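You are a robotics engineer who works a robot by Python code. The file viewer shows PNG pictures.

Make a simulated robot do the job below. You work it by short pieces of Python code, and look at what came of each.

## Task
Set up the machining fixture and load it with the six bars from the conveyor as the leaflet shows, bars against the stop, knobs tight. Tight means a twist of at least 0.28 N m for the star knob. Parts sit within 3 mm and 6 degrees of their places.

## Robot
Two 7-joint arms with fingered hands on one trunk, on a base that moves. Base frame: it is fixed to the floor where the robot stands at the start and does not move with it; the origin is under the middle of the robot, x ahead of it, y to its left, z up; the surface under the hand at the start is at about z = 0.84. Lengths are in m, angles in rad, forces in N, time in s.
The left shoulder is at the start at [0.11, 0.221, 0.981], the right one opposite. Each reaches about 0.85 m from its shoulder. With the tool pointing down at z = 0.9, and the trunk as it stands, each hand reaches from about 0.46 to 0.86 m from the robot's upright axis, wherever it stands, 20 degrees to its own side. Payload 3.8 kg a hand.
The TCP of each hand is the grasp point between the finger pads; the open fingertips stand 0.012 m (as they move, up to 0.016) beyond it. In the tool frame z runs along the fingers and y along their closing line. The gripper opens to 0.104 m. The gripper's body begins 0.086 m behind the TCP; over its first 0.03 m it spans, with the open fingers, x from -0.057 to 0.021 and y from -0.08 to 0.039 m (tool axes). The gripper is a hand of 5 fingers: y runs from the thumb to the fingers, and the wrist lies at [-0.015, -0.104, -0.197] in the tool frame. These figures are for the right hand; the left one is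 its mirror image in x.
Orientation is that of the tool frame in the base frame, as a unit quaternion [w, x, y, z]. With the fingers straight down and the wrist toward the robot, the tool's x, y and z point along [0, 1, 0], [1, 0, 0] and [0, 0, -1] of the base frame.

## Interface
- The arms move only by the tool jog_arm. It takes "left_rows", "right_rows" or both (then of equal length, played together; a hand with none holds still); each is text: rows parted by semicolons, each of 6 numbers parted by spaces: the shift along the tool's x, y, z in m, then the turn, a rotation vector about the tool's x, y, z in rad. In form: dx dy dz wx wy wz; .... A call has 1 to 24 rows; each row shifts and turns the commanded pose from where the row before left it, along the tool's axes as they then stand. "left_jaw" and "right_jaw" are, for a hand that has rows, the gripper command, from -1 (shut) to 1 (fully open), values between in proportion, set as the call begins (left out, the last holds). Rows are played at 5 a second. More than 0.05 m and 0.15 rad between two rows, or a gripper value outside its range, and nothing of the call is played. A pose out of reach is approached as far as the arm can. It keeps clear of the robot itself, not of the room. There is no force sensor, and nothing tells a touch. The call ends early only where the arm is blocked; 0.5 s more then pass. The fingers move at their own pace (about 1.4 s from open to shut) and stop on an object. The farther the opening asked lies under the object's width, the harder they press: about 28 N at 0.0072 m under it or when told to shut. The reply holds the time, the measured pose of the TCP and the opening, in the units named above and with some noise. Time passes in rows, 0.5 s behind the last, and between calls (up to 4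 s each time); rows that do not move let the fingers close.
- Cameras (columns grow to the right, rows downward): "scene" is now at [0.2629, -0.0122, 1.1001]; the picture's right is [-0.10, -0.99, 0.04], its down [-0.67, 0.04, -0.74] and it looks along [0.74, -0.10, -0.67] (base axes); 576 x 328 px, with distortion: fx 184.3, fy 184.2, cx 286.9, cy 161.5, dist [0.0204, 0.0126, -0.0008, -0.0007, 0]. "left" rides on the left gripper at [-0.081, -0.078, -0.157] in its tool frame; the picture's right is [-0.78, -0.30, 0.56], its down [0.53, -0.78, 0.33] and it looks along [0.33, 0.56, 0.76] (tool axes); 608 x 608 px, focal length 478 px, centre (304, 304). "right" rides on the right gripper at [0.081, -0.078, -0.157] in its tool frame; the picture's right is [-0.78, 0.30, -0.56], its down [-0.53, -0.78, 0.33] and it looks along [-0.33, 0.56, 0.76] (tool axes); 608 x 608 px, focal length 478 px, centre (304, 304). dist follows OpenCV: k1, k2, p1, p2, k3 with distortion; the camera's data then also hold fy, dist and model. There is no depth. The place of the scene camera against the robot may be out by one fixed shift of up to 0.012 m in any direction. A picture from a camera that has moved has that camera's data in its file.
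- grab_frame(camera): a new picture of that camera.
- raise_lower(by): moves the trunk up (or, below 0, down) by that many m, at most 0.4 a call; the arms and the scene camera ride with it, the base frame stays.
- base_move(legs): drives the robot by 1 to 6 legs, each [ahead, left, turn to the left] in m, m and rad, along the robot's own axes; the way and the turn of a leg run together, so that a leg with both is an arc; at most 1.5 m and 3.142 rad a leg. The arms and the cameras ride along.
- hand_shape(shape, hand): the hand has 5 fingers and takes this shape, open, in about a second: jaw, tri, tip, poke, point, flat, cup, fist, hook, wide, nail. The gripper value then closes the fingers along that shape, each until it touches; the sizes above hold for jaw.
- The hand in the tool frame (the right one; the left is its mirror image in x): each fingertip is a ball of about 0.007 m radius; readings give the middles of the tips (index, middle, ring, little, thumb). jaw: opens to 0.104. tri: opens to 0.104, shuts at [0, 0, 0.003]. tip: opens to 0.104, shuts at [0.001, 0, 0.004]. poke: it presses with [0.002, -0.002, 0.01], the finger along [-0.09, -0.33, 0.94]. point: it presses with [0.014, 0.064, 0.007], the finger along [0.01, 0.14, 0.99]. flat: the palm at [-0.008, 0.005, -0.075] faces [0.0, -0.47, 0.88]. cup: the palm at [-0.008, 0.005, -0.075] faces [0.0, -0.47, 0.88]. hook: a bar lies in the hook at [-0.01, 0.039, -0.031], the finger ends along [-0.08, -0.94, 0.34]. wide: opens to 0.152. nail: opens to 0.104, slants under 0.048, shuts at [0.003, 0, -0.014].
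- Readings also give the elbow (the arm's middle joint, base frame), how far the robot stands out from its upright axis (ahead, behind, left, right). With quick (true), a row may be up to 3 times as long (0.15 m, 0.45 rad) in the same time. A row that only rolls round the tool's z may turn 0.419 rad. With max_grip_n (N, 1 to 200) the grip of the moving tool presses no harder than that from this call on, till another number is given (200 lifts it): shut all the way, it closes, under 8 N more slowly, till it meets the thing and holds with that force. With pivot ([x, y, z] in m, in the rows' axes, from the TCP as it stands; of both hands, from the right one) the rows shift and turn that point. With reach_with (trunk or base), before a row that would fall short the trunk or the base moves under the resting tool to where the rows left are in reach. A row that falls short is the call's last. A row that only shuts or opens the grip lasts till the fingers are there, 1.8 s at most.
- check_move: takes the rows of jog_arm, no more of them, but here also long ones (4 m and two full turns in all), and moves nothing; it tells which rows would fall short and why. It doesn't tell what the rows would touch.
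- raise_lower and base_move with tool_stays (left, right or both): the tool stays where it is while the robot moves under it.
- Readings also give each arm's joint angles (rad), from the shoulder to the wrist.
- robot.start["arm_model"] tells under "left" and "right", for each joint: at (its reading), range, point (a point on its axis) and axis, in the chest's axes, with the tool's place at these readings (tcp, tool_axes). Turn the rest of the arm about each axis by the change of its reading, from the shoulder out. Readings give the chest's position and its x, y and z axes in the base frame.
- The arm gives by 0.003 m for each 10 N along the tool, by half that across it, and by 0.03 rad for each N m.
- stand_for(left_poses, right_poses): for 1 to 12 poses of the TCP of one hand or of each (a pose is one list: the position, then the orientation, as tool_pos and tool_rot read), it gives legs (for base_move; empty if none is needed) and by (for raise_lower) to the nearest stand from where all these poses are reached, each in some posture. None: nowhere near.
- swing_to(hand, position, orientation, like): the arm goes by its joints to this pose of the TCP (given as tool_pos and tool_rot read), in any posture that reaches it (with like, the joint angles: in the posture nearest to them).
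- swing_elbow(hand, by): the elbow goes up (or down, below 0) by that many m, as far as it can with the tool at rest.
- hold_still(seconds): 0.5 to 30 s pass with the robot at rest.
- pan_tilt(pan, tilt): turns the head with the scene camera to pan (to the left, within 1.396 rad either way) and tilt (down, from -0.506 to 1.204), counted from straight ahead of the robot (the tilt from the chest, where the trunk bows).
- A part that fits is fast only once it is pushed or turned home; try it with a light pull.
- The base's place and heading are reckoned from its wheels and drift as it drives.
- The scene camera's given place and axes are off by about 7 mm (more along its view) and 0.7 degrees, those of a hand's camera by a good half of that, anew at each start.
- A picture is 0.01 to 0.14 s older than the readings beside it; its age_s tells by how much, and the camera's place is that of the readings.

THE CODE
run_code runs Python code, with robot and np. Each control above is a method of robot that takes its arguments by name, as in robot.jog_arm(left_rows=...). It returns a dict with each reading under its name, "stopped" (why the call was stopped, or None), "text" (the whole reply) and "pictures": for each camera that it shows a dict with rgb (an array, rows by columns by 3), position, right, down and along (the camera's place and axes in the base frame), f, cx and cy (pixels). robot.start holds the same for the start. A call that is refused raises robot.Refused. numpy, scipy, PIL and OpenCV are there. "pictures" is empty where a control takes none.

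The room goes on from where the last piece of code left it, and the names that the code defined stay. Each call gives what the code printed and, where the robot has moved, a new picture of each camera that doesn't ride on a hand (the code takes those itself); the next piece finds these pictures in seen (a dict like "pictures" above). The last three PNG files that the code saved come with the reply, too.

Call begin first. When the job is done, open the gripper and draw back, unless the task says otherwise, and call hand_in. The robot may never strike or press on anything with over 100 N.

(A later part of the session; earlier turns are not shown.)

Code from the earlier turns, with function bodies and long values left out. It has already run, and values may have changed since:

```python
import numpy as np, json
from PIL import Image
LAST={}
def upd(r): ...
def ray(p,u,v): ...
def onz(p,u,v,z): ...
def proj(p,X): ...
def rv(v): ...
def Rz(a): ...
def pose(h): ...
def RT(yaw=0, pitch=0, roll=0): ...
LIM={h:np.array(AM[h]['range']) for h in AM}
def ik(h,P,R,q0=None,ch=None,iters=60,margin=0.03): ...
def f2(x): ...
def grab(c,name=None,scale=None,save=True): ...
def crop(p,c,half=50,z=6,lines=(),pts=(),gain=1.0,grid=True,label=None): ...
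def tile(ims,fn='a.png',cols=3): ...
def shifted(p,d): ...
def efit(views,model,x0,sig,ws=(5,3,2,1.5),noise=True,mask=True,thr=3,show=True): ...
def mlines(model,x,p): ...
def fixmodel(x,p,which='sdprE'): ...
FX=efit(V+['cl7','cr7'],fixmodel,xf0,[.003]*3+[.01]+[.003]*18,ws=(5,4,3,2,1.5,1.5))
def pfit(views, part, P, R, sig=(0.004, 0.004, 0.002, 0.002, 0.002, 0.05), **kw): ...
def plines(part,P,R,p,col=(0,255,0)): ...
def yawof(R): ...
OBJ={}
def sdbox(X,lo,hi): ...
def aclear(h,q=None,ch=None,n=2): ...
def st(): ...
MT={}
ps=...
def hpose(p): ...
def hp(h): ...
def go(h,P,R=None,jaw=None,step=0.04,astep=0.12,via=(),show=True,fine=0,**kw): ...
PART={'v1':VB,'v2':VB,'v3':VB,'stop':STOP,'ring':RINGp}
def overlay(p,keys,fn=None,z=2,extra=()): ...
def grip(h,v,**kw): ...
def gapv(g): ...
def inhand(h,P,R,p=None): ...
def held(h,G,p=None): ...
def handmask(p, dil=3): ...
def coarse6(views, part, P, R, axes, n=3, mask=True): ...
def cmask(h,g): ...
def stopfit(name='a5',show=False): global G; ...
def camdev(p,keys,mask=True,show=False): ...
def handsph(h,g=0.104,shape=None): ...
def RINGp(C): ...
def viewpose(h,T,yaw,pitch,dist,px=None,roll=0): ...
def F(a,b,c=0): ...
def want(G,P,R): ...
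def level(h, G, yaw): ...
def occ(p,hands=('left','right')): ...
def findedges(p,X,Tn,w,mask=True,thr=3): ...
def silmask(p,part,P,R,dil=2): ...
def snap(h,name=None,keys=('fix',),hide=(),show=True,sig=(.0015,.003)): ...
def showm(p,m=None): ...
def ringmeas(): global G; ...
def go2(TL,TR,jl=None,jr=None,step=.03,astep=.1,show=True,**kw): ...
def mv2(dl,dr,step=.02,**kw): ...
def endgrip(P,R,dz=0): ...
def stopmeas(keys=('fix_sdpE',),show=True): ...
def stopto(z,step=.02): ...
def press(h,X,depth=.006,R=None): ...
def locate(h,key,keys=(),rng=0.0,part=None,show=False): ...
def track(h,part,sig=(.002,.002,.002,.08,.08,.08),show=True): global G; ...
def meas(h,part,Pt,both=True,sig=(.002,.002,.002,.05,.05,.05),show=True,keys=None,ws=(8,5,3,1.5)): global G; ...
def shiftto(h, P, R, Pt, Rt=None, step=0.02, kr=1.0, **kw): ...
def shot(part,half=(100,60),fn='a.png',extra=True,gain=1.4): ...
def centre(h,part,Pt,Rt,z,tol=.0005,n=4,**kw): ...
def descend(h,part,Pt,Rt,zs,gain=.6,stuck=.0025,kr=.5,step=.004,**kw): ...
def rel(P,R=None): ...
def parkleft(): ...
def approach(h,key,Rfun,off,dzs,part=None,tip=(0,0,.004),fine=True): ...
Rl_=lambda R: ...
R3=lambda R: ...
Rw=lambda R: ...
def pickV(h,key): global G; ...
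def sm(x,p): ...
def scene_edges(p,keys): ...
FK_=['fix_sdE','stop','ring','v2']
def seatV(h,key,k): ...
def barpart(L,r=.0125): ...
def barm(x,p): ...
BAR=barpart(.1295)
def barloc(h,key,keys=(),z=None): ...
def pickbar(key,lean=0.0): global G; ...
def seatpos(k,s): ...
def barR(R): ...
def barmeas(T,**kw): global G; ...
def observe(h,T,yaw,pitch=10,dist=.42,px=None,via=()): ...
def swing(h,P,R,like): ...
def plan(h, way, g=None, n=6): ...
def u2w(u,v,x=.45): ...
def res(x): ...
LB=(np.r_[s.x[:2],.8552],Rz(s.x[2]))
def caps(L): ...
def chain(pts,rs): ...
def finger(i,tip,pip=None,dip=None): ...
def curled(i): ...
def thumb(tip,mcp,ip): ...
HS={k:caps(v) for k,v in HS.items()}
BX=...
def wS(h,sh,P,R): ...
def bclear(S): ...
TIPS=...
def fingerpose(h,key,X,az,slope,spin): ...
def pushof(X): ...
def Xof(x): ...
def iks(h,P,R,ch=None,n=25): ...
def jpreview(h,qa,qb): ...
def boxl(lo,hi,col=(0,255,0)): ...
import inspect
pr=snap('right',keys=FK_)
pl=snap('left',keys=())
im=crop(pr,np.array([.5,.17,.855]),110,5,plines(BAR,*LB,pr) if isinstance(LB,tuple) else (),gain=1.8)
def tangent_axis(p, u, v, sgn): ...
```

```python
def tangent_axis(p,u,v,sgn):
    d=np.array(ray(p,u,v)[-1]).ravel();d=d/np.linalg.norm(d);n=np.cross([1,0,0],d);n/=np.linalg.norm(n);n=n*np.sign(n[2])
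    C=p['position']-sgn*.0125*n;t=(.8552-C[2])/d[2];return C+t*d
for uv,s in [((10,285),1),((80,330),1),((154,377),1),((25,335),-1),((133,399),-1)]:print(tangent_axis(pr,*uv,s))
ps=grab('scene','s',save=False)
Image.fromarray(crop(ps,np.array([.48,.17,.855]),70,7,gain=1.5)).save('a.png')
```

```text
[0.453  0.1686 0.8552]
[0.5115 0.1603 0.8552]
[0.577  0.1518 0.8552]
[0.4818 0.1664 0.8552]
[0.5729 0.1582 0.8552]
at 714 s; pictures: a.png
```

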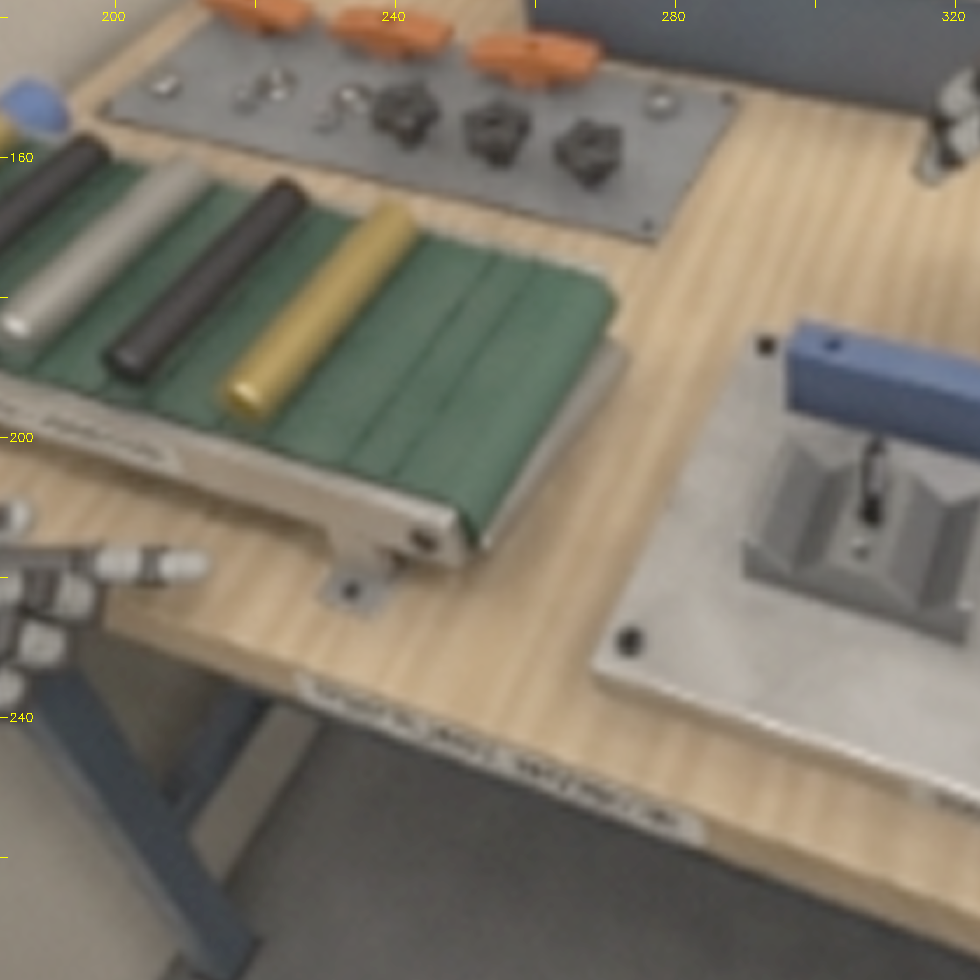

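```python
LB=(np.array([.512,.1605,.8552]),Rz(-.134))
print(LAST['right_fingertips'],LAST['left_fingertips'])
print({k:v.shape for k,v in HS.items()})
P,R=hp('left');print(P,R)
plan('left',[(P+[-.03,0,.02],R),(P+[-.03,0,.15],R)])
q=np.array(LAST['left_joint angles']);q1,e=ik('left',P+[-.03,0,.15],R,q);print(q1,e)
q2,e=ik('left',np.array([.60,.15,1.15]),RT(0,.2),np.array([1.5,.4,-.9,1.3,.9,-1.3,.4]));print(q2,e);jpreview('left',q1,q2)
```

```text
[[0.009, 0.043, 0.0045], [-0.0095, 0.0413, 0.0038], [-0.0247, -0.0062, -0.0562], [-0.0372, -0.0077, -0.0614], [0.0003, -0.0438, 0.0028]] [[0.0011, 0.0573, 0.0029], [0.0088, -0.002, -0.0468], [0.0254, -0.0066, -0.0551], [0.0366, -0.0073, -0.0625], [0.0008, -0.0597, 0.0031]]
{'jaw': (170, 4), 'wide': (168, 4), 'tip': (176, 4), 'point': (177, 4), 'poke': (181, 4), 'flat': (175, 4)}
[0.3628 0.2693 0.9285] [[-0.7981  0.4506  0.4   ]
 [-0.4362  0.0258 -0.8995]
 [-0.4157 -0.8923  0.176 ]]
 plan q [ 0.99  2.34 -1.54  2.17  0.07  0.94 -2.54] err 0.0000 [('table', 19), ('conv', 32), ('lwall', 125), ('a_lwall', 132)] | every row is in reach
[ 1.0416  2.3372 -1.5622  2.1678  0.0221  0.9417 -2.4962] 0.0
[ 1.2496  1.0091 -0.7397  1.9439  0.9399 -1.4722  0.7093] 0.0
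[('conv', 74), ('lwall', 109), ('a_lwall', 124), ('table', 164)]
at 716 s; pictures: scene
```

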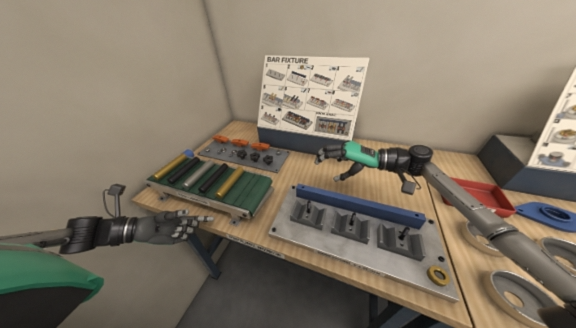

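```python
go('left',P+[-.02,0,.15],R,via=[(P+[-.02,0,.03],R)],step=.03)
q1=np.array(LAST['left_joint angles']);Pg,Rg=np.array([.62,.25,1.17]),RT(0,.2)
q2,e=ik('left',Pg,Rg,np.array([1.5,.4,-.9,1.3,.9,-1.3,.4]));print(q2,e);jpreview('left',q1,q2)
```

```text
left at [0.3445 0.2708 1.0784] err [ 1.7  1.5 -0.1] [0.18 0.19 0.18] gap 0.097 q [1.002, 2.314, -1.52, 2.159, 0.052, 0.925, -2.499] [('lwall', 132), ('conv', 248)]
[ 1.2512  1.1191 -0.6595  1.7377  1.0832 -1.3726  0.4421] 0.0
[('conv', 80), ('lwall', 91), ('a_lwall', 123), ('table', 164)]
at 720 s; pictures: scene
```

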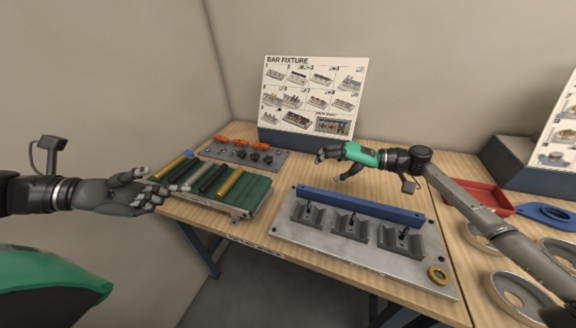

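```python
swing('left',Pg,Rg,q2);st()
BX2=dict(BX);BX2['conv']=([.4245,.168,.8755],[.586,.57,.912]);BX2['rail']=([.4245,.159,.8755],[.4365,.2,.914]);BX2['rrail']=([.575,.159,.8755],[.587,.2,.914])
def bclear(S):
    d={k:(sdbox(S[:,:3],*b)-S[:,3]).min() for k,b in BX2.items()}
    rr=np.hypot(S[:,1]-.168,S[:,2]-.8937)-.0185;ax=np.maximum(np.maximum(.435-S[:,0],S[:,0]-.578),0)
    d['roll']=(np.where(ax>0,np.hypot(np.maximum(rr,0),ax),rr)-S[:,3]).min();return d
def srt(d,n=4):return [(k,round(d[k]*1e3,1)) for k in sorted(d,key=d.get)[:n]]
ax=LB[1][:,0];E0=LB[0]-ax*(.065+.007)
for az,sl,sp in [(60,35,0),(45,35,0),(45,30,0),(30,25,0),(60,40,0),(45,35,30),(45,35,-30),(60,40,30),(60,40,-30),(75,45,0)]:
    out=[]
    for s in(-.008,.03,.06,.09,.12):
        X=E0+ax*s+[0,-.002,0];P,R=fingerpose('right','point',X,*np.radians([az,sl,sp]));d=bclear(wS('right','point',P,R));d['table']+=.005;out.append(srt(d,1)[0])
    q,e=ik('right',*fingerpose('right','point',E0,*np.radians([az,sl,sp])))
    print(az,sl,sp,out,np.round(q,2),round(e,4))
```

```text
target q [ 1.2512  1.1191 -0.6595  1.7377  1.0832 -1.3726  0.4421] 0.0
left [0.6199 0.2493 1.1712] z [ 0.1976 -0.001  -0.9803] gap 0.097 q [1.292, 1.14, -0.705, 1.738, 1.107, -1.36, 0.449] elb [0.2213 0.378  1.1721] [('lwall', 160), ('conv', 238)] [('conv', 212), ('leaf', 252)]
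right [ 0.6013 -0.0281  0.9777] z [-0.027   0.7056 -0.7081] gap 0.0702 q [1.08, 0.279, -0.949, 0.967, 2.288, -1.114, -1.494] elb [ 0.3249 -0.3773  1.0588] [('stud3', 75), ('stop', 95)] [('stop', 36), ('stud3', 67)]
base [ 0.0432 -0.0946 -0.0137] chest [ 0.0369 -0.0971  1.2056] pitch 0.085 trunk [-0.279, 0.177] out [0.641, 0.376, 0.553, 0.358] t 725.9
60 35 0 [('plate', np.float64(-19.9)), ('plate', np.float64(-19.9)), ('plate', np.float64(-22.4)), ('vb', np.float64(-33.1)), ('vb', np.float64(-44.7))] [ 1.16  0.22 -1.96  1.64  2.45  0.6  -1.27] 0.0
45 35 0 [('plate', np.float64(-17.2)), ('plate', np.float64(-19.9)), ('plate', np.float64(-22.3)), ('plate', np.float64(-22.4)), ('vb', np.float64(-29.4))] [ 1.07  0.12 -1.96  1.67  2.59  0.98 -1.39] 0.0
45 30 0 [('plate', np.float64(-20.0)), ('plate', np.float64(-20.0)), ('plate', np.float64(-22.7)), ('plate', np.float64(-30.5)), ('vb', np.float64(-33.6))] [ 0.88  0.16 -1.82  1.61  2.35  0.88 -1.41] 0.0
30 25 0 [('table', np.float64(-12.4)), ('table', np.float64(-18.9)), ('table', np.float64(-19.8)), ('plate', np.float64(-24.3)), ('plate', np.float64(-35.4))] [ 0.64  0.02 -1.72  1.45  2.14  1.12 -1.43] 0.0
60 40 0 [('plate', np.float64(-18.9)), ('plate', np.float64(-20.1)), ('plate', np.float64(-20.9)), ('vb', np.float64(-25.6)), ('stud', np.float64(-35.2))] [ 1.37  0.14 -2.12  1.69  2.66  0.67 -1.21] 0.0
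45 35 30 [('table', np.float64(-11.8)), ('plate', np.float64(-20.4)), ('plate', np.float64(-20.4)), ('plate', np.float64(-20.4)), ('vb', np.float64(-24.2))] [ 0.87  0.04 -1.83  1.62  2.6   1.14 -1.12] 0.0
45 35 -30 [('plate', np.float64(-10.5)), ('plate', np.float64(-22.0)), ('plate', np.float64(-22.0)), ('plate', np.float64(-22.0)), ('stud', np.float64(-27.3))] [ 1.3   0.15 -2.07  1.7   2.62  0.78 -1.68] 0.0
60 40 30 [('plate', np.float64(-18.6)), ('plate', np.float64(-18.7)), ('plate', np.float64(-18.7)), ('vb', np.float64(-23.2)), ('vb', np.float64(-26.6))] [ 1.2   0.11 -2.    1.72  2.83  0.9  -1.04] 0.0
60 40 -30 [('plate', np.float64(-14.5)), ('plate', np.float64(-18.2)), ('stud', np.float64(-23.4)), ('stud', np.float64(-41.7)), ('stud', np.float64(-32.5))] [ 0.65  0.24 -1.22  1.62  0.68 -0.41 -0.55] 0.0
75 45 0 [('plate', np.float64(-12.2)), ('plate', np.float64(-15.4)), ('stud', np.float64(-23.0)), ('stud', np.float64(-42.1)), ('stud', np.float64(-20.5))] [ 0.8   0.27 -1.35  1.58  0.86 -0.4  -0.15] 0.0
at 726 s; pictures: scene
```

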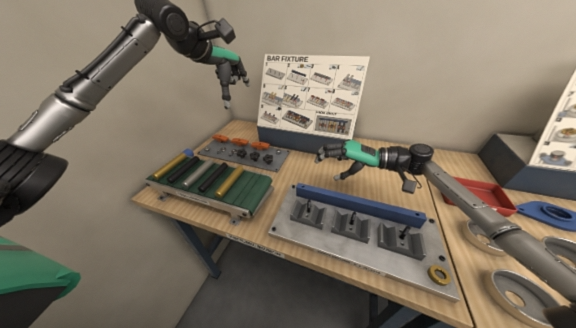

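```python
from scipy.optimize import differential_evolution as DE
def cost(x,h,key,Xs,ret=False):
    sh=key.split('_')[0];c=1;o=[]
    for X in Xs:
        P,R=fingerpose(h,key,X,*x[:3]);S=wS(h,sh,P,R);d=bclear(S)
        far=np.linalg.norm(S[:,:3]-X,axis=1)>.02;d['table']=bclear(S[far])['table'];c=min(c,min(d.values()));o.append(srt(d,2))
    return o if ret else -c
Xs=[E0+ax*s+[0,-.003,-.001] for s in(-.008,.02,.05)]
for h in('right','left'):
  for key in('point','tip','jaw','poke'):
    r=DE(cost,[(-1.5,2.2),(.1,1.4),(-3.2,3.2)],args=(h,key,Xs),maxiter=25,popsize=15,seed=1,polish=False)
    P,R=fingerpose(h,key,Xs[0],*r.x);Q=iks(h,P,R,n=6)
    print(h,key,np.round(np.degrees(r.x)),round(-r.fun*1e3,1),len(Q),np.round(Q[0],2) if Q else '')
```

```text
right point [  43.   24. -113.] 7.3 2 [ 2.02 -0.31 -2.47  1.75 -0.32 -0.64  0.84]
right tip [ 101.   23. -183.] 7.2 1 [ 0.68 -0.03 -0.98  1.5  -2.17  1.15 -0.72]
right jaw [ 38.  32. -50.] 2.1 2 [ 0.53  0.05 -1.24  1.44 -0.4   0.2   0.14]
right poke [59. 57. 24.] -4.6 1 [ 1.57 -0.32 -2.46  1.56 -0.33 -1.24  2.73]
left point [105.  23. 116.] 7.3 4 [ 0.03 -0.31 -0.3   1.89  1.69  1.79  2.57]
left tip [  38.   24. -170.] 7.0 2 [-0.29 -0.32 -0.26  2.28  2.12  1.33  0.57]
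left jaw [37. 20. 55.] 6.6 4 [-0.61 -0.09  0.07  2.1   2.63 -0.43  2.74]
left poke [86. 18. 95.] 0.9 3 [-0.48 -0.08 -0.25  2.23  1.96  0.83  2.89]
at 726 s; pictures: none, as the robot has not moved
```

```python
Xs=[E0+ax*s+[0,-.003,-.001] for s in(-.008,.02,.05,.08)]
for key in('point','tip'):
  for sp in(-60,-75,-90,-105,-120):
    r=DE(cost,[(0,2.2),(.1,1.4),(np.radians(sp),np.radians(sp)+.001)],args=('right',key,Xs),maxiter=20,popsize=10,seed=1,polish=False)
    P,R=fingerpose('right',key,Xs[0],*r.x);q,e=ik('right',P,R,np.array([.8,.3,-1.2,1.6,0.,0,0]))
    print(key,np.round(np.degrees(r.x)),round(-r.fun*1e3,1),np.round(q,2),round(e,4),cost(r.x,'right',key,Xs,1)[-1],aclear('right',q))
print(LIM['right'].T)
```

```text
point [ 63.  50. -60.] -3.4 [ 1.76 -0.02 -2.24  1.49  0.62  0.03  0.29] 0.0 [('stud', np.float64(-3.2)), ('plate', np.float64(-2.8))] [('stud1', 55), ('stud2', 78)]
point [ 54.  44. -75.] -1.3 [ 1.66  0.06 -2.11  1.58  0.47 -0.16  0.12] 0.0 [('stud', np.float64(-1.3)), ('vb', np.float64(-1.2))] [('stud1', 70), ('stud2', 91)]
point [ 38.  35. -90.] 1.1 [ 1.31  0.18 -1.83  1.74  0.19 -0.62 -0.16] 0.0 [('stud', np.float64(1.1)), ('plate', np.float64(1.2))] [('plate', 111), ('stud1', 114)]
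point [  38.   28. -105.] 4.5 [ 1.38  0.14 -1.9   1.76  0.1  -0.64 -0.29] 0.0 [('vb', np.float64(4.8)), ('plate', np.float64(5.0))] [('plate', 115), ('stud1', 122)]
point [  35.   19. -120.] 4.6 [ 1.33  0.11 -1.9   1.78 -0.03 -0.78 -0.48] 0.0 [('plate', np.float64(4.6)), ('vb', np.float64(4.8))] [('plate', 123), ('table', 125)]
tip [ 69.  64. -60.] -9.1 [ 1.98 -0.37 -2.54  1.21  0.33  0.53  1.08] 0.0113 [('plate', np.float64(-9.1)), ('stop', np.float64(-7.8))] [('stud1', 75), ('stop', 125)]
tip [ 64.  53. -75.] -5.9 [ 2.02 -0.37 -2.54  1.32  0.61  0.38  0.58] 0.0 [('stop', np.float64(-5.8)), ('plate', np.float64(-5.8))] [('stud1', 69), ('stud2', 120)]
tip [ 54.  46. -90.] -4.3 [ 2.04 -0.31 -2.45  1.47  0.72  0.12  0.28] 0.0 [('stop', np.float64(-4.2)), ('stud', np.float64(-4.1))] [('stud1', 84), ('stud2', 130)]
tip [  27.   27. -105.] 0.4 [ 1.24  0.06 -1.79  1.74  0.2  -0.96 -0.29] 0.0 [('stop', np.float64(0.5)), ('vb', np.float64(3.7))] [('plate', 140), ('stud3', 140)]
tip [  41.   17. -120.] 0.8 [ 1.41  0.08 -1.97  1.76  0.05 -0.72 -0.42] 0.0 [('vb', np.float64(0.8)), ('plate', np.float64(1.2))] [('plate', 116), ('table', 119)]
[[-1.1519 -0.4014 -2.5656  0.0349 -2.8623 -2.0071 -3.002 ]
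 [ 2.9671  2.5656  2.5656  2.5133  2.8623  2.0071  3.002 ]]
at 726 s; pictures: none, as the robot has not moved
```

```python
ang=np.radians([39,26,-110]);print(cost(ang,'right','point',Xs,1))
PP,RP=fingerpose('right','point',Xs[0],*ang);DP=RP@(np.array([.04,.3,.95]));print(PP,RP,DP)
P,R=hp('right');way=[(P+[0,-.02,.10],R),(np.array([.52,0,1.10]),RT(.6,.6)),(PP+[-.0,-.02,.13],RP)]
plan('right',way)
go('right',*way[0]);upd(robot.hand_shape(shape='point',hand='right'));grip('right',1)
```

```text
[[('rail', np.float64(6.8)), ('roll', np.float64(7.7))], [('rail', np.float64(5.6)), ('roll', np.float64(6.1))], [('plate', np.float64(8.0)), ('roll', np.float64(8.9))], [('vb', np.float64(-3.5)), ('plate', np.float64(8.0))]]
[0.4644 0.1241 0.8943] [[-0.0678 -0.4649  0.8828]
 [-0.5099  0.7766  0.3699]
 [-0.8575 -0.4251 -0.2897]] [ 0.6964  0.564  -0.4371]
 plan q [ 1.87  0.19 -1.93  1.99  0.44 -0.62 -0.26] err 0.0000 [('stop', 50), ('conv', 55), ('stud3', 81), ('a_stud3', 89)] | every row is in reach
right at [ 0.599  -0.0497  1.0771] err [-0.1 -0.9  0.1] [ 0.07 -0.24 -0.04] gap 0.0702 q [1.182, 0.384, -0.927, 1.127, 2.293, -1.114, -1.293] [('stud3', 158), ('stop', 180)]
gap 0.0 [[0.0135, 0.0631, 0.0], [-0.0106, -0.007, -0.0563], [-0.0254, -0.0089, -0.063], [-0.0377, -0.0098, -0.0668], [0.0181, 0.0307, -0.0272]]
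at 732 s; pictures: scene
```

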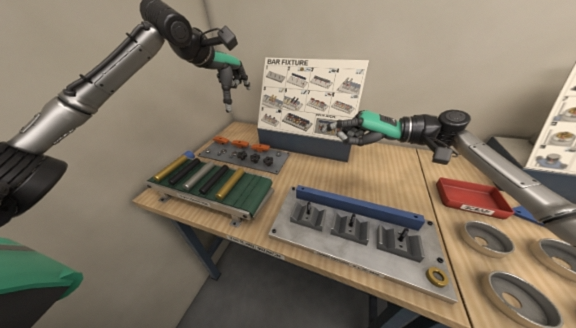

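```python
TIPS['point']=([-.0135,.0631,0],[-.04,.3,.95]);ang=np.radians([37,26,-110]);print(cost(ang,'right','point',Xs,1))
PP,RP=fingerpose('right','point',Xs[0],*ang)
go('right',PP+[-.0,-.02,.13],RP,via=[way[1]])
go('right',PP+[-.02,-.03,.05],RP)
pr=snap('right',keys=FK_);ps=grab('scene','s',save=False)
tile([crop(pr,(304,304),304,1,plines(BAR,*LB,pr),grid=False,gain=1.4),crop(ps,np.array([.45,.13,.88]),60,5,gain=1.4)])
```

```text
[[('rail', np.float64(5.4)), ('roll', np.float64(7.7))], [('rail', np.float64(4.6)), ('roll', np.float64(4.8))], [('plate', np.float64(7.5)), ('roll', np.float64(8.0))], [('vb', np.float64(4.3)), ('plate', np.float64(6.3))]]
right at [0.4634 0.1065 1.0207] err [ 1.9  1.4 -1.9] [ 0.33 -0.16  0.01] gap 0.0 q [1.784, 0.187, -1.897, 1.981, 0.4, -0.693, -0.278] [('stud1', 210), ('stud2', 220)]
right at [0.4396 0.0926 0.9416] err [-1.8 -2.4 -1. ] [-0.38  0.19 -0.12] gap 0.0 q [1.574, 0.192, -1.976, 1.979, 0.14, -0.747, -0.22] [('plate', 175), ('stud1', 177)]
 snap right [ 2.3  1.3 -1.3 -1.8 -2.6  1.5] n 45 med 0.15
at 743 s; pictures: scene, a.png
```

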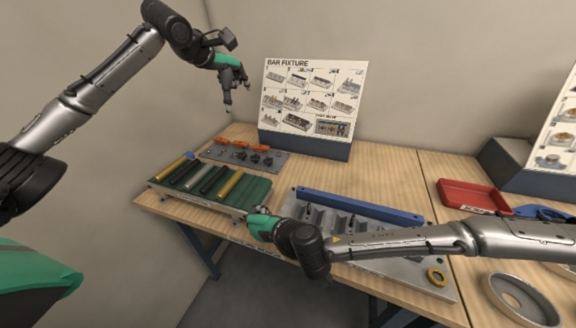

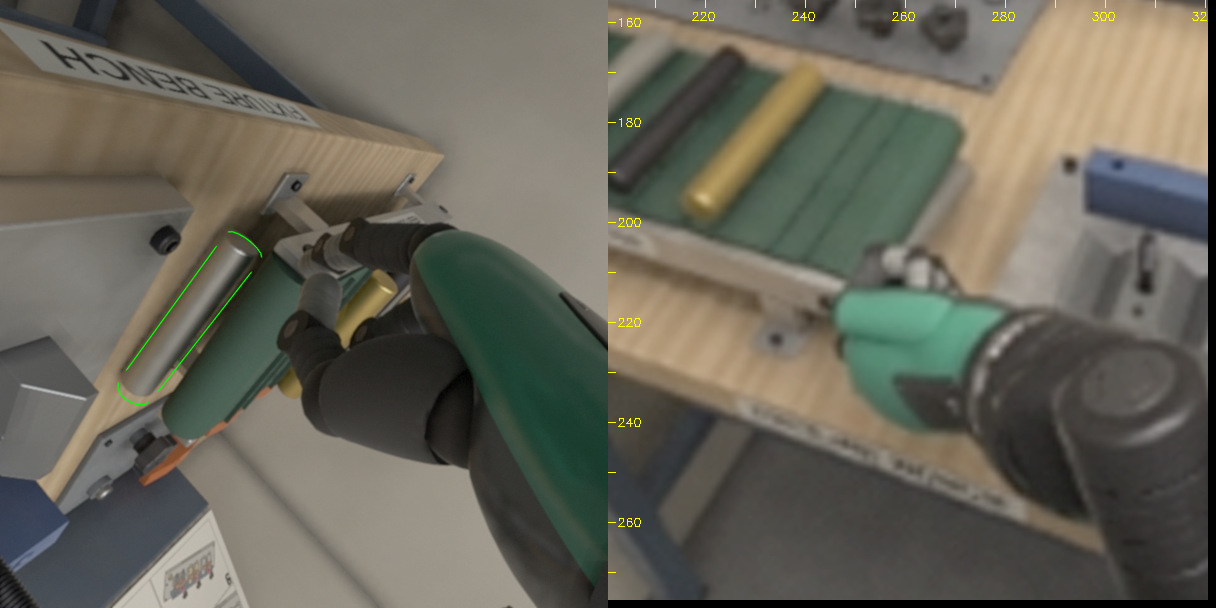

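```python
Pb,Rb=pfit([pr],BAR,*LB,sig=(.006,.006,.0005,1e-4,.002,.05),ws=(9,6,4,2.5,1.5),noise=False);print(Pb,yawof(Rb))
LB=(np.r_[Pb[:2],.8552],Rz(yawof(Rb)));ax=LB[1][:,0];E0=LB[0]-ax*.072
Xs=[E0+ax*s+[0,-.003,-.001] for s in(-.008,.02,.05,.08)];print(cost(ang,'right','point',Xs,1))
print(HS['point'][-12:])
for X in Xs:
    P,R=fingerpose('right','point',X,*ang);print(X,'cam',P+R@MT['right'],'wrist',P+R@[-.015,-.104,-.197])
Image.fromarray(crop(pr,LB[0],130,4,plines(BAR,*LB,pr)+boxl(*BX2['rail']),gain=1.5)).save('a.png')
```

```text
fit [ 0.5066  0.1523  0.8552 -0.     -0.0005  0.0347] sd*1e3 [0.47 0.79 0.33 0.1  1.92 6.15] n 33 med px 0.27 inl 0.76
[0.5066 0.1523 0.8552] -0.09927433049629213
[[('plate', np.float64(9.3)), ('table', np.float64(10.4))], [('plate', np.float64(8.2)), ('table', np.float64(10.4))], [('plate', np.float64(7.0)), ('vb', np.float64(8.9))], [('plate', np.float64(5.5)), ('vb', np.float64(6.6))]]
[[ 0.043   0.0219 -0.0531  0.0096]
 [ 0.043   0.0214 -0.0466  0.0093]
 [ 0.043   0.021  -0.04    0.009 ]
 [ 0.043   0.021  -0.04    0.009 ]
 [ 0.043   0.015  -0.0405  0.0087]
 [ 0.043   0.009  -0.041   0.0085]
 [ 0.043   0.003  -0.0415  0.0083]
 [ 0.043  -0.003  -0.042   0.008 ]
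 [ 0.043  -0.003  -0.042   0.008 ]
 [ 0.043  -0.004  -0.0493  0.0078]
 [ 0.043  -0.005  -0.0567  0.0077]
 [ 0.043  -0.006  -0.064   0.0075]]
[0.427  0.1572 0.8542] cam [ 0.3424 -0.042   0.9018] wrist [ 0.3262 -0.0275  1.0067]
[0.4549 0.1545 0.8542] cam [ 0.3703 -0.0448  0.9018] wrist [ 0.3541 -0.0302  1.0067]
[0.4847 0.1515 0.8542] cam [ 0.4002 -0.0477  0.9018] wrist [ 0.3839 -0.0332  1.0067]
[0.5146 0.1485 0.8542] cam [ 0.43   -0.0507  0.9018] wrist [ 0.4138 -0.0362  1.0067]
at 743 s; pictures: a.png
```

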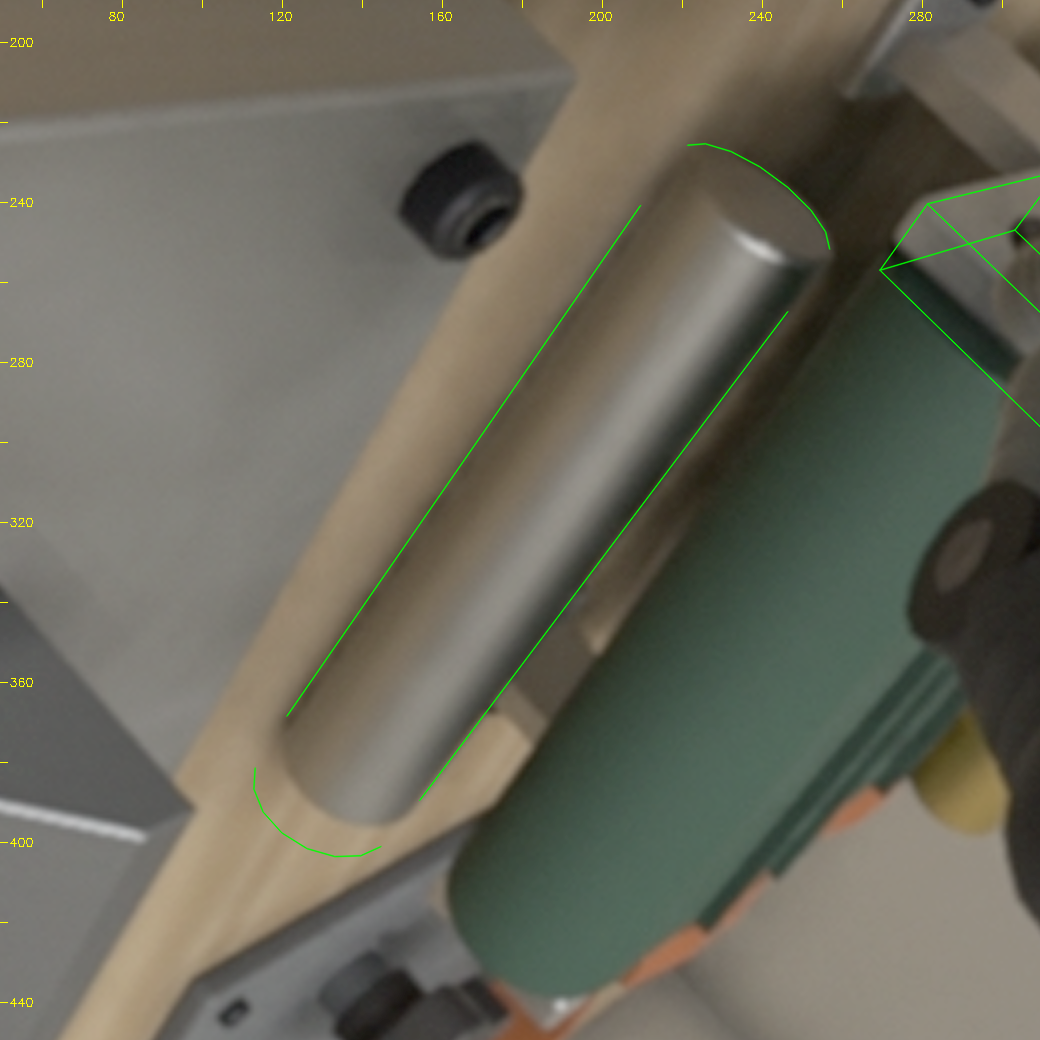

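```python
Pb,Rb=pfit([pr],BAR,np.array([.508,.160,.8535]),Rz(-.12),sig=(.006,.008,.003,1e-4,.002,.05),ws=(9,6,4,2.5,1.5),noise=False);print(Pb,yawof(Rb))
print(onz(pr,169,247,.8716),onz(pr,193,208,.8636))
Image.fromarray(crop(pr,LB[0],130,4,plines(BAR,Pb,Rb,pr)+boxl(*BX2['rail'])+mlines(lambda x,p:fixmodel(FX,p,'E'),None,pr),gain=1.5)).save('a.png')
```

```text
fit [ 0.5129  0.1646  0.8507 -0.     -0.      0.0346] sd*1e3 [0.73 1.   0.39 0.1  1.93 8.3 ] n 33 med px 0.14 inl 0.85
[0.5129 0.1646 0.8507] -0.08540131265020431
[0.4171 0.0718 0.8716] [0.4067 0.0864 0.8636]
at 743 s; pictures: a.png
```

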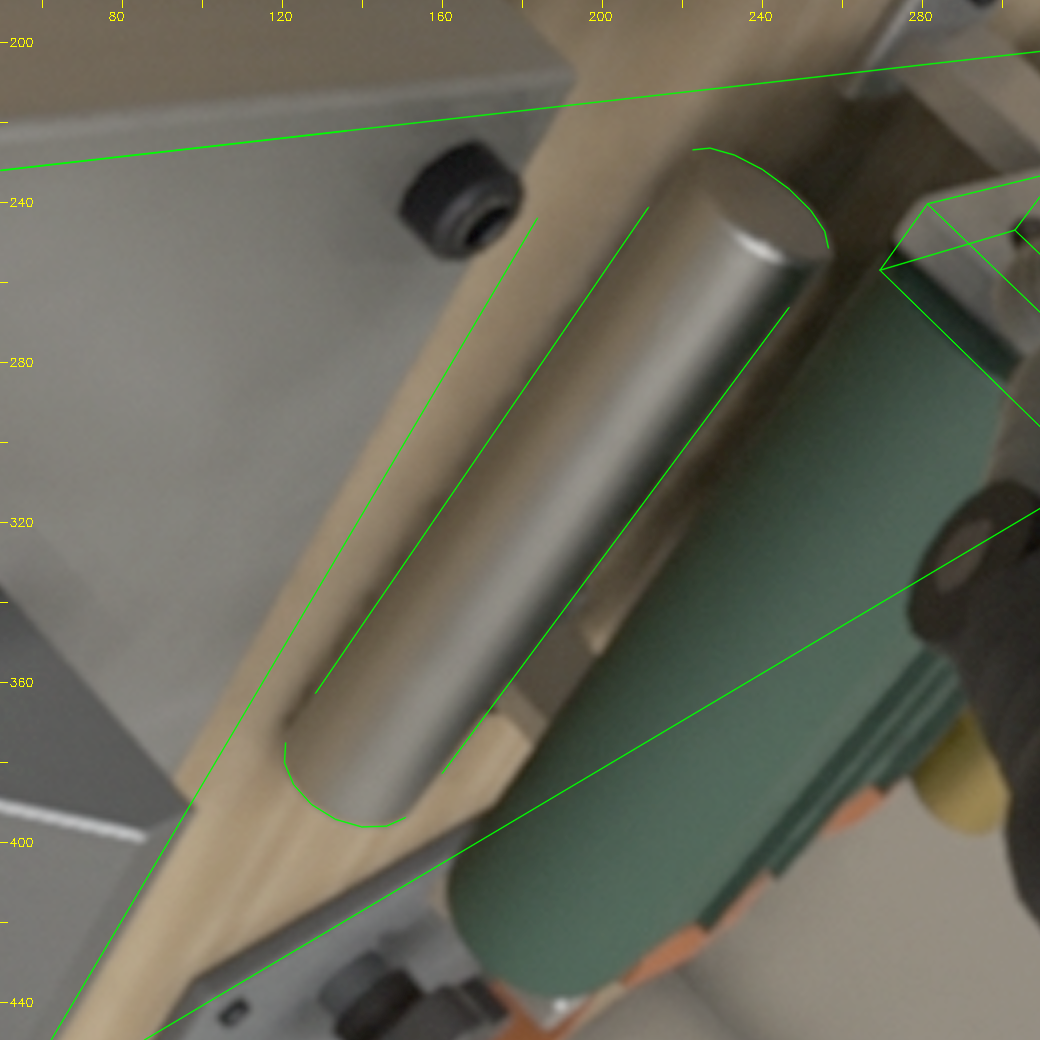

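```python
p0=snap('right',name='r0',keys=());print(hpose(p0)[0],hpose(pr)[0],pose('right')[0])
ov=lambda p:overlay(p,FK_,z=1,extra=plines(BAR,np.array([.512,.1605,.8552]),Rz(-.12),p)+boxl(*BX2['rail']))
tile([ov(p0),ov(pr)]); print(FX)
```

```text
[0.4397 0.0927 0.9419] [0.4417 0.0942 0.9405] [0.4391 0.0931 0.9436]
[ 0.495  -0.1199  0.8636 -0.002   0.12    0.0044  0.0747  0.018   0.0028  0.009   0.0764  0.1599  0.0039  0.014  -0.0525 -0.1928  0.0092  0.0091
 -0.0846  0.1133  0.214  -0.2241]
at 745 s; pictures: a.png
```

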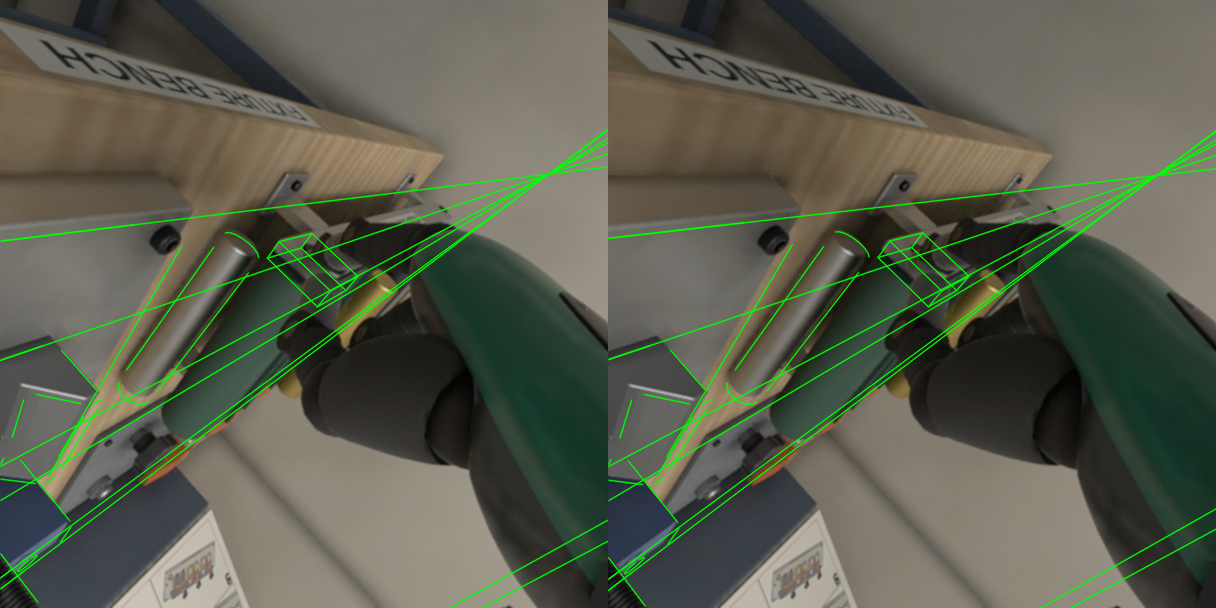

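```python
def refine(p,keys,ws=(18,12,7,4,2.5,1.5),sig=(.004,.004),hide=(),show=True):
    m=p['occ'].copy()
    for part,P,R in hide:m|=silmask(p,part,P,R,5)
    X,Tn=scene_edges(p,keys);ok=((X-p['position'])@p['along']>.04);X,Tn=X[ok],Tn[ok];C=p['position'].copy()
    def model(x,p_):R=rv(x[3:]);return [((X-C-x[:3])@R+C,Tn@R)]
    x=efit([p],model,np.zeros(6),[sig[0]]*3+[sig[1]]*3,noise=False,ws=ws,mask=m,show=False);q=dict(p);q.update(shifted(p,x));q['raw_hp']=hpose(p)
    if show:print(' refine',np.round(x*1e3,1),'n',len(efit.r),'med %.2f'%np.median(np.abs(efit.r)),np.round(efit.sd*1e3,1))
    return q
p1=refine(p0,FK_)
from scipy.optimize import least_squares
# hand-picked: plate corner, V-block corner
print(proj(p1,F(-.0846,.214,0)),proj(p0,F(-.0846,.214,0)))
im=crop(p1,(150,350),170,3,[(l,c) for l,c in plines(BAR,np.array([.512,.1605,.8552]),Rz(-.12),p1)+boxl(*BX2['rail'])+plines(PART['v1'],*OBJ['v1'],p1)]+[np.array([F(-.0846,.1),F(-.0846,.214),F(.1133,.214)])],gain=1.4)
Image.fromarray(im).save('a.png')
```

```text
refine [ 3.6  2.   0.9  5.9 -1.6 -0.3] n 85 med 0.33 [0.2 0.3 0.4 1.5 1.3 1.2]
[[195.3739 206.4671]] [[198.3705 216.5067]]
at 745 s; pictures: a.png
```

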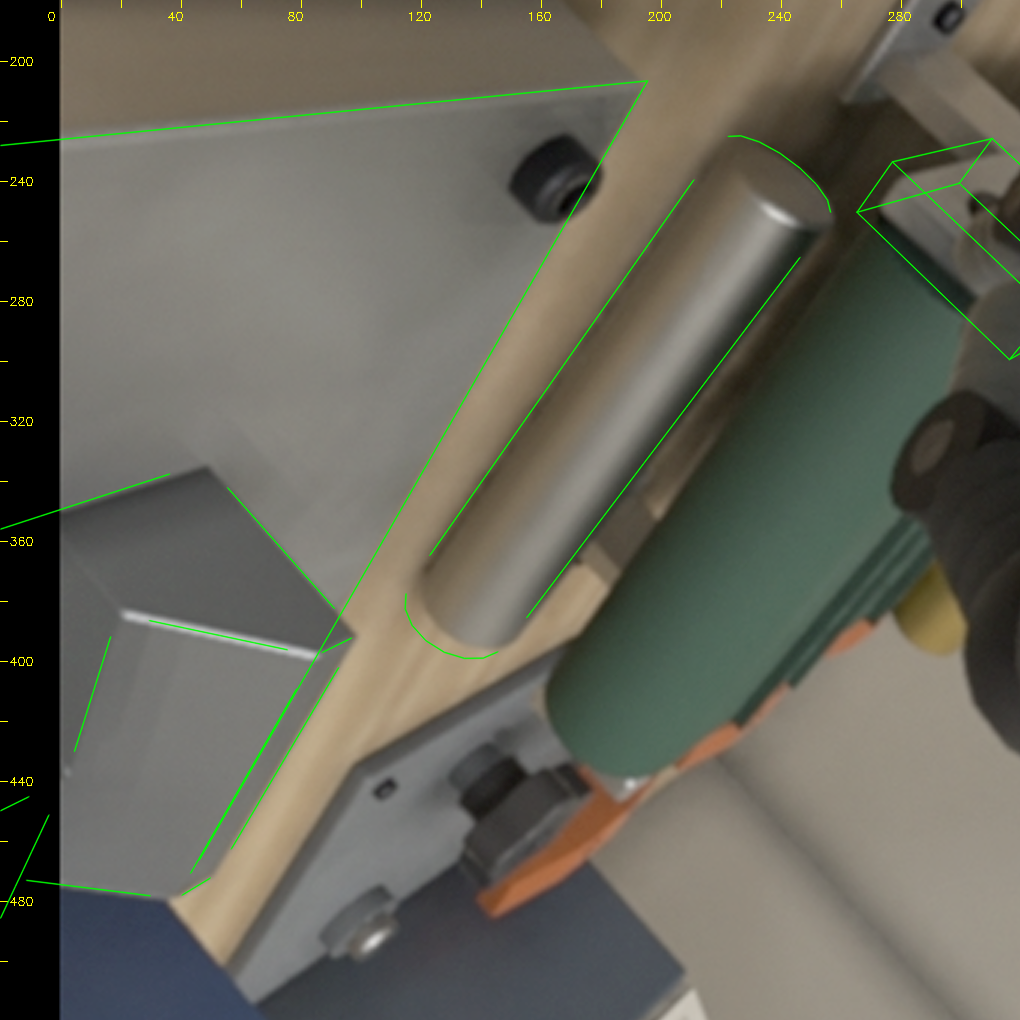

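```python
Pb,Rb=pfit([p1],BAR,np.array([.512,.1605,.8552]),Rz(-.12),sig=(.006,.008,.0012,1e-4,.002,.05),ws=(7,4,2.5,1.5),noise=False);print(Pb,yawof(Rb))
print('bolt',onz(p1,169,247,.8716));BX2['pbolt']=([.414,.069,.86],[.429,.084,.872])
LB=(np.r_[Pb[:2],.8552],Rz(yawof(Rb)));ax=LB[1][:,0];E0=LB[0]-ax*.072
Xs=[E0+ax*s+[0,-.003,-.000] for s in(-.008,.02,.05,.08)];print(cost(ang,'right','point',Xs,1))
tipW=lambda p:hpose(p)[0]+hpose(p)[1]@[.0135,.0631,0]
off=tipW(p1)-tipW(p0);print('off',off)
PP,RP=fingerpose('right','point',Xs[0],*ang);P,R=hp('right');mid=PP+[-.02,-.025,.012]
for a,b in[(P+off,mid),(mid,PP)]:
    for t in(0,.33,.66,1):print(srt(bclear(wS('right','point',a+(b-a)*t,RP)),3))
```

```text
fit [ 0.5159  0.1678  0.8537 -0.     -0.0002  0.0175] sd*1e3 [0.6  0.83 0.33 0.1  1.86 7.3 ] n 36 med px 0.19 inl 0.97
[0.5159 0.1678 0.8537] -0.10245422480008615
bolt [0.4226 0.0784 0.8716]
[[('rail', np.float64(0.4)), ('roll', np.float64(2.2))], [('roll', np.float64(-0.7)), ('rail', np.float64(-0.2))], [('roll', np.float64(2.4)), ('plate', np.float64(7.8))], [('vb', np.float64(0.8)), ('roll', np.float64(4.9))]]
off [0.0037 0.0023 0.0022]
[('rail', np.float64(14.4)), ('roll', np.float64(16.9)), ('conv', np.float64(22.5))]
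[('rail', np.float64(11.4)), ('roll', np.float64(14.5)), ('conv', np.float64(19.3))]
[('rail', np.float64(8.4)), ('roll', np.float64(14.4)), ('conv', np.float64(16.1))]
[('rail', np.float64(9.0)), ('pbolt', np.float64(14.2)), ('conv', np.float64(15.2))]
[('rail', np.float64(9.0)), ('pbolt', np.float64(14.2)), ('conv', np.float64(15.2))]
[('rail', np.float64(6.7)), ('conv', np.float64(9.7)), ('table', np.float64(11.4))]
[('rail', np.float64(6.9)), ('table', np.float64(7.4)), ('conv', np.float64(8.4))]
[('rail', np.float64(0.4)), ('roll', np.float64(2.2)), ('table', np.float64(3.3))]
at 747 s; pictures: none, as the robot has not moved
```

```python
LB=(np.array([.514,.164,.8552]),Rz(-.11));ax=LB[1][:,0];E0=LB[0]-ax*.072
Xs=[E0+np.array(d)+[0,-.004,-.0015] for d in([-.010,-.002,0],[0,0,0],[.02,-.005,0],[.05,-.012,0],[.075,-.017,0])]
r=DE(cost,[(.3,1.2),(.2,.7),(-2.2,-1.7)],args=('right','point',Xs),maxiter=25,popsize=12,seed=1,polish=False);print(np.degrees(r.x),cost(r.x,'right','point',Xs,1))
for X in Xs:
    P,R=fingerpose('right','point',X,*r.x);print(X,'cam',P+R@MT['right'])
```

```text
[  23.1805   19.3341 -111.39  ] [[('table', np.float64(7.5)), ('plate', np.float64(12.2))], [('rail', np.float64(4.7)), ('table', np.float64(7.5))], [('rail', np.float64(3.9)), ('roll', np.float64(3.9))], [('plate', np.float64(6.2)), ('table', np.float64(7.5))], [('plate', np.float64(4.0)), ('table', np.float64(6.0))]]
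[0.4324 0.1659 0.8537] cam [ 0.3    -0.0095  0.8817]
[0.4424 0.1679 0.8537] cam [ 0.31   -0.0075  0.8817]
[0.4624 0.1629 0.8537] cam [ 0.33   -0.0125  0.8817]
[0.4924 0.1559 0.8537] cam [ 0.36   -0.0195  0.8817]
[0.5174 0.1509 0.8537] cam [ 0.385  -0.0245  0.8817]
at 747 s; pictures: none, as the robot has not moved
```

```python
ang=np.radians([26,21,-111]);print(cost(ang,'right','point',Xs,1))
PP,RP=fingerpose('right','point',Xs[0],*ang);mid=PP+[-.018,-.02,.012]
go('right',mid+[0,0,.03]-off,RP,step=.02);go('right',mid-off,RP,step=.015)
def rsnap(off):
    p0=snap('right',name='r0',keys=());p=dict(p0);p.update(shifted(p0,np.r_[off,0,0,0]));p=refine(p,FK_,ws=(10,7,4,2.5,1.5),sig=(.002,.003));return p,tipW(p)-tipW(p0)
p1,off=rsnap(off);print('off',off,'tip',tipW(p1))
Pb,Rb=pfit([p1],BAR,*LB,sig=(.004,.004,.001,1e-4,.002,.05),ws=(7,4,2.5,1.5),noise=False);print(Pb,yawof(Rb))
Image.fromarray(crop(p1,(200,300),200,3,plines(BAR,Pb,Rb,p1)+boxl(*BX2['rail'])+plines(PART['v1'],*OBJ['v1'],p1)+[np.array([F(-.0846,.1),F(-.0846,.214),F(.1133,.214)])],pts=[tipW(p1)],gain=1.4)).save('a.png')
```

```text
[[('table', np.float64(8.1)), ('rail', np.float64(10.9))], [('rail', np.float64(4.5)), ('roll', np.float64(6.0))], [('rail', np.float64(4.3)), ('roll', np.float64(4.7))], [('plate', np.float64(6.5)), ('table', np.float64(8.1))], [('plate', np.float64(-0.5)), ('vb', np.float64(5.5))]]
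right at [0.4293 0.0956 0.9342] err [1.5 0.6 1.9] [ 0.2  -0.19  0.41] gap 0.0 q [1.449, 0.094, -1.976, 1.965, -0.035, -1.059, -0.126] [('table', 174), ('plate', 176)]
right at [0.4273 0.0962 0.9029] err [-0.5  1.2  0.6] [ 0.09  0.2  -0.04] gap 0.0 q [1.379, 0.08, -2.014, 1.902, -0.105, -1.045, -0.098] [('table', 149), ('plate', 155)]
 refine [ 0.1 -1.7 -2.8  2.6 -1.5 -2.3] n 110 med 0.21 [0.3 0.4 0.2 1.  1.  1.6]
off [0.0043 0.0004 0.0001] tip [0.4144 0.1452 0.8645]
fit [0.5106 0.1613 0.8549 0.     0.0001 0.058 ] sd*1e3 [1.08 1.06 0.21 0.1  1.72 8.14] n 29 med px 0.22 inl 0.76
[0.5106 0.1613 0.8549] -0.05195127454420135
at 752 s; pictures: scene, a.png
```

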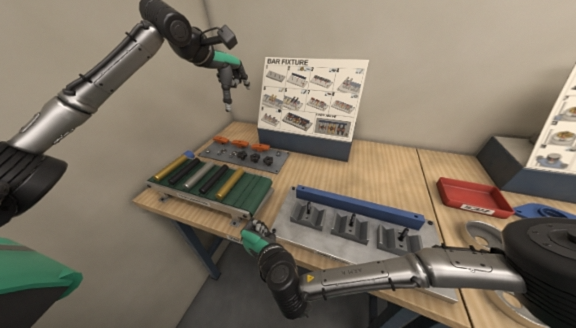

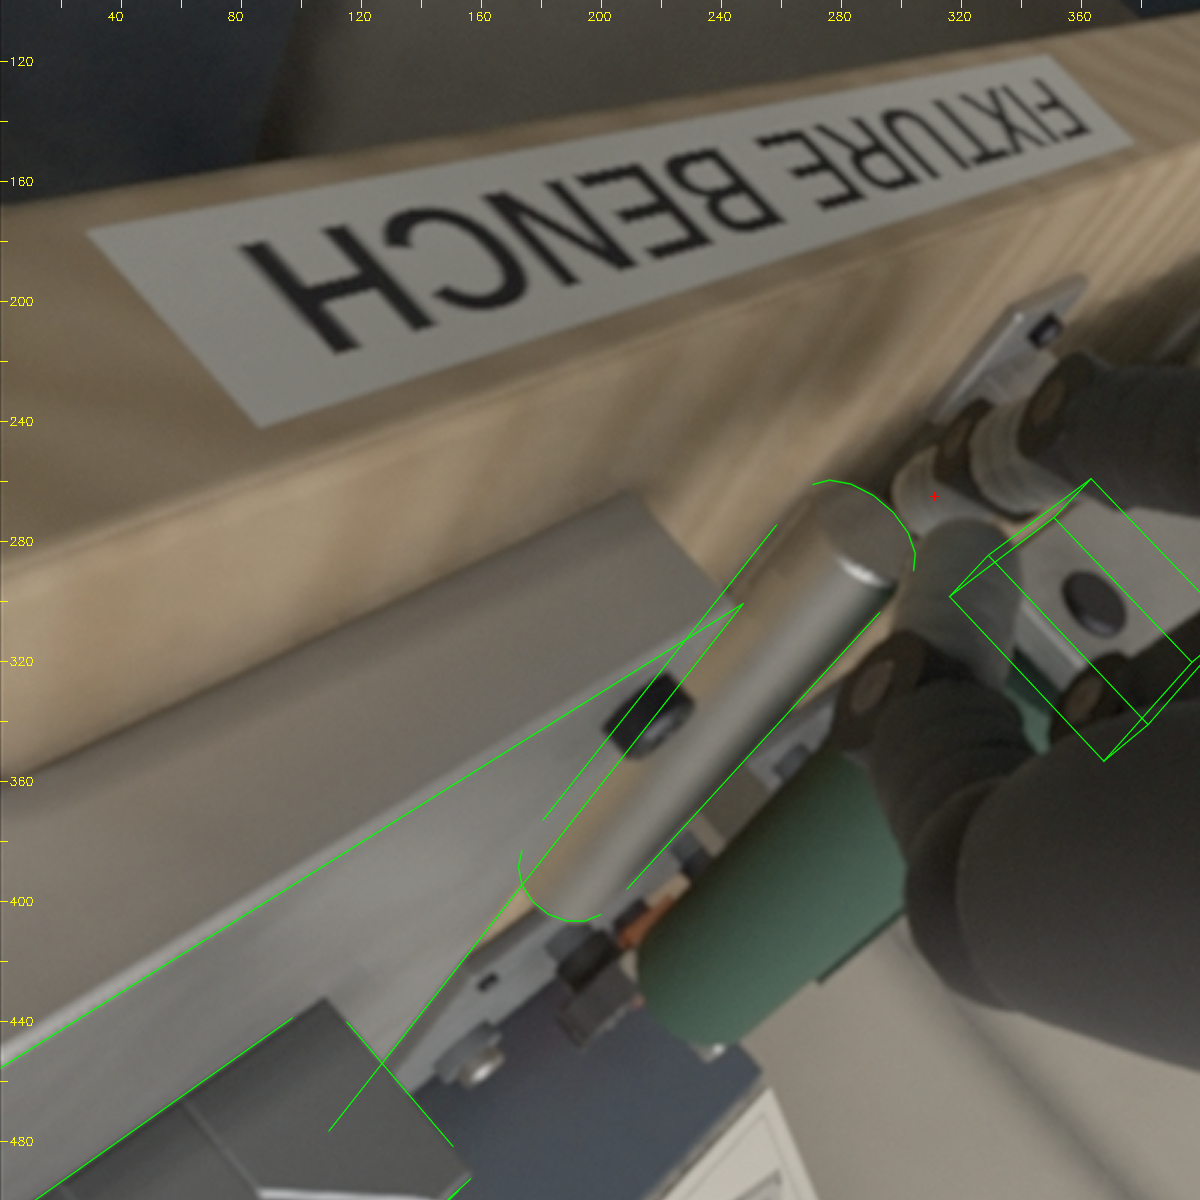

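```python
def tipto(Xl,step=.006):
    way=[(np.array(X)-RP@[.0135,.0631,0]-off,RP) for X in Xl];r=go('right',*way[-1],via=way[:-1],step=step);return r.get('stopped')
def rlook():
    global off,p1,LB
    p1,off=rsnap(off);T=tipW(p1);print('off',off,'tip',T)
    c=T+LB[1][:,0]*.072;c[2]=.8552
    Pb,Rb=pfit([p1],BAR,c,LB[1],sig=(.003,.005,.001,1e-4,.002,.05),ws=(9,6,4,2.5,1.5),noise=False);print(Pb,yawof(Rb));LB=(np.r_[Pb[:2],.8552],Rz(yawof(Rb)))
    ps=grab('scene','s',save=False)
    tile([crop(p1,(250,330),150,2,plines(BAR,Pb,Rb,p1)+plines(PART['v1'],*OBJ['v1'],p1),pts=[T],gain=1.4),crop(ps,np.array([.53,.13,.86]),50,6,plines(BAR,*LB,ps),gain=1.4)])
print(tipto([[.428,.161,.8545],[.440,.165,.854],[.464,.162,.854]]));rlook()
```

```text
right at [0.4765 0.1114 0.8918] err [-0.2 -1.6 -1. ] [-0.16 -0.1  -0.33] gap 0.0 q [1.384, 0.04, -2.002, 1.716, -0.086, -0.895, -0.096] [('plate', 115), ('table', 116)]
None
 refine [-1.5 -0.2  0.8  3.4 -1.4  1.4] n 57 med 0.15 [0.3 0.2 0.2 1.  1.1 1.2]
off [0.0025 0.0004 0.0016] tip [0.4625 0.1604 0.8542]
fit [ 0.5341  0.1517  0.8558 -0.     -0.0005  0.034 ] sd*1e3 [ 2.77  1.99  0.23  0.1   1.87 29.74] n 11 med px 0.24 inl 0.91
[0.5341 0.1517 0.8558] -0.0759641882718312
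at 758 s; pictures: scene, a.png
```

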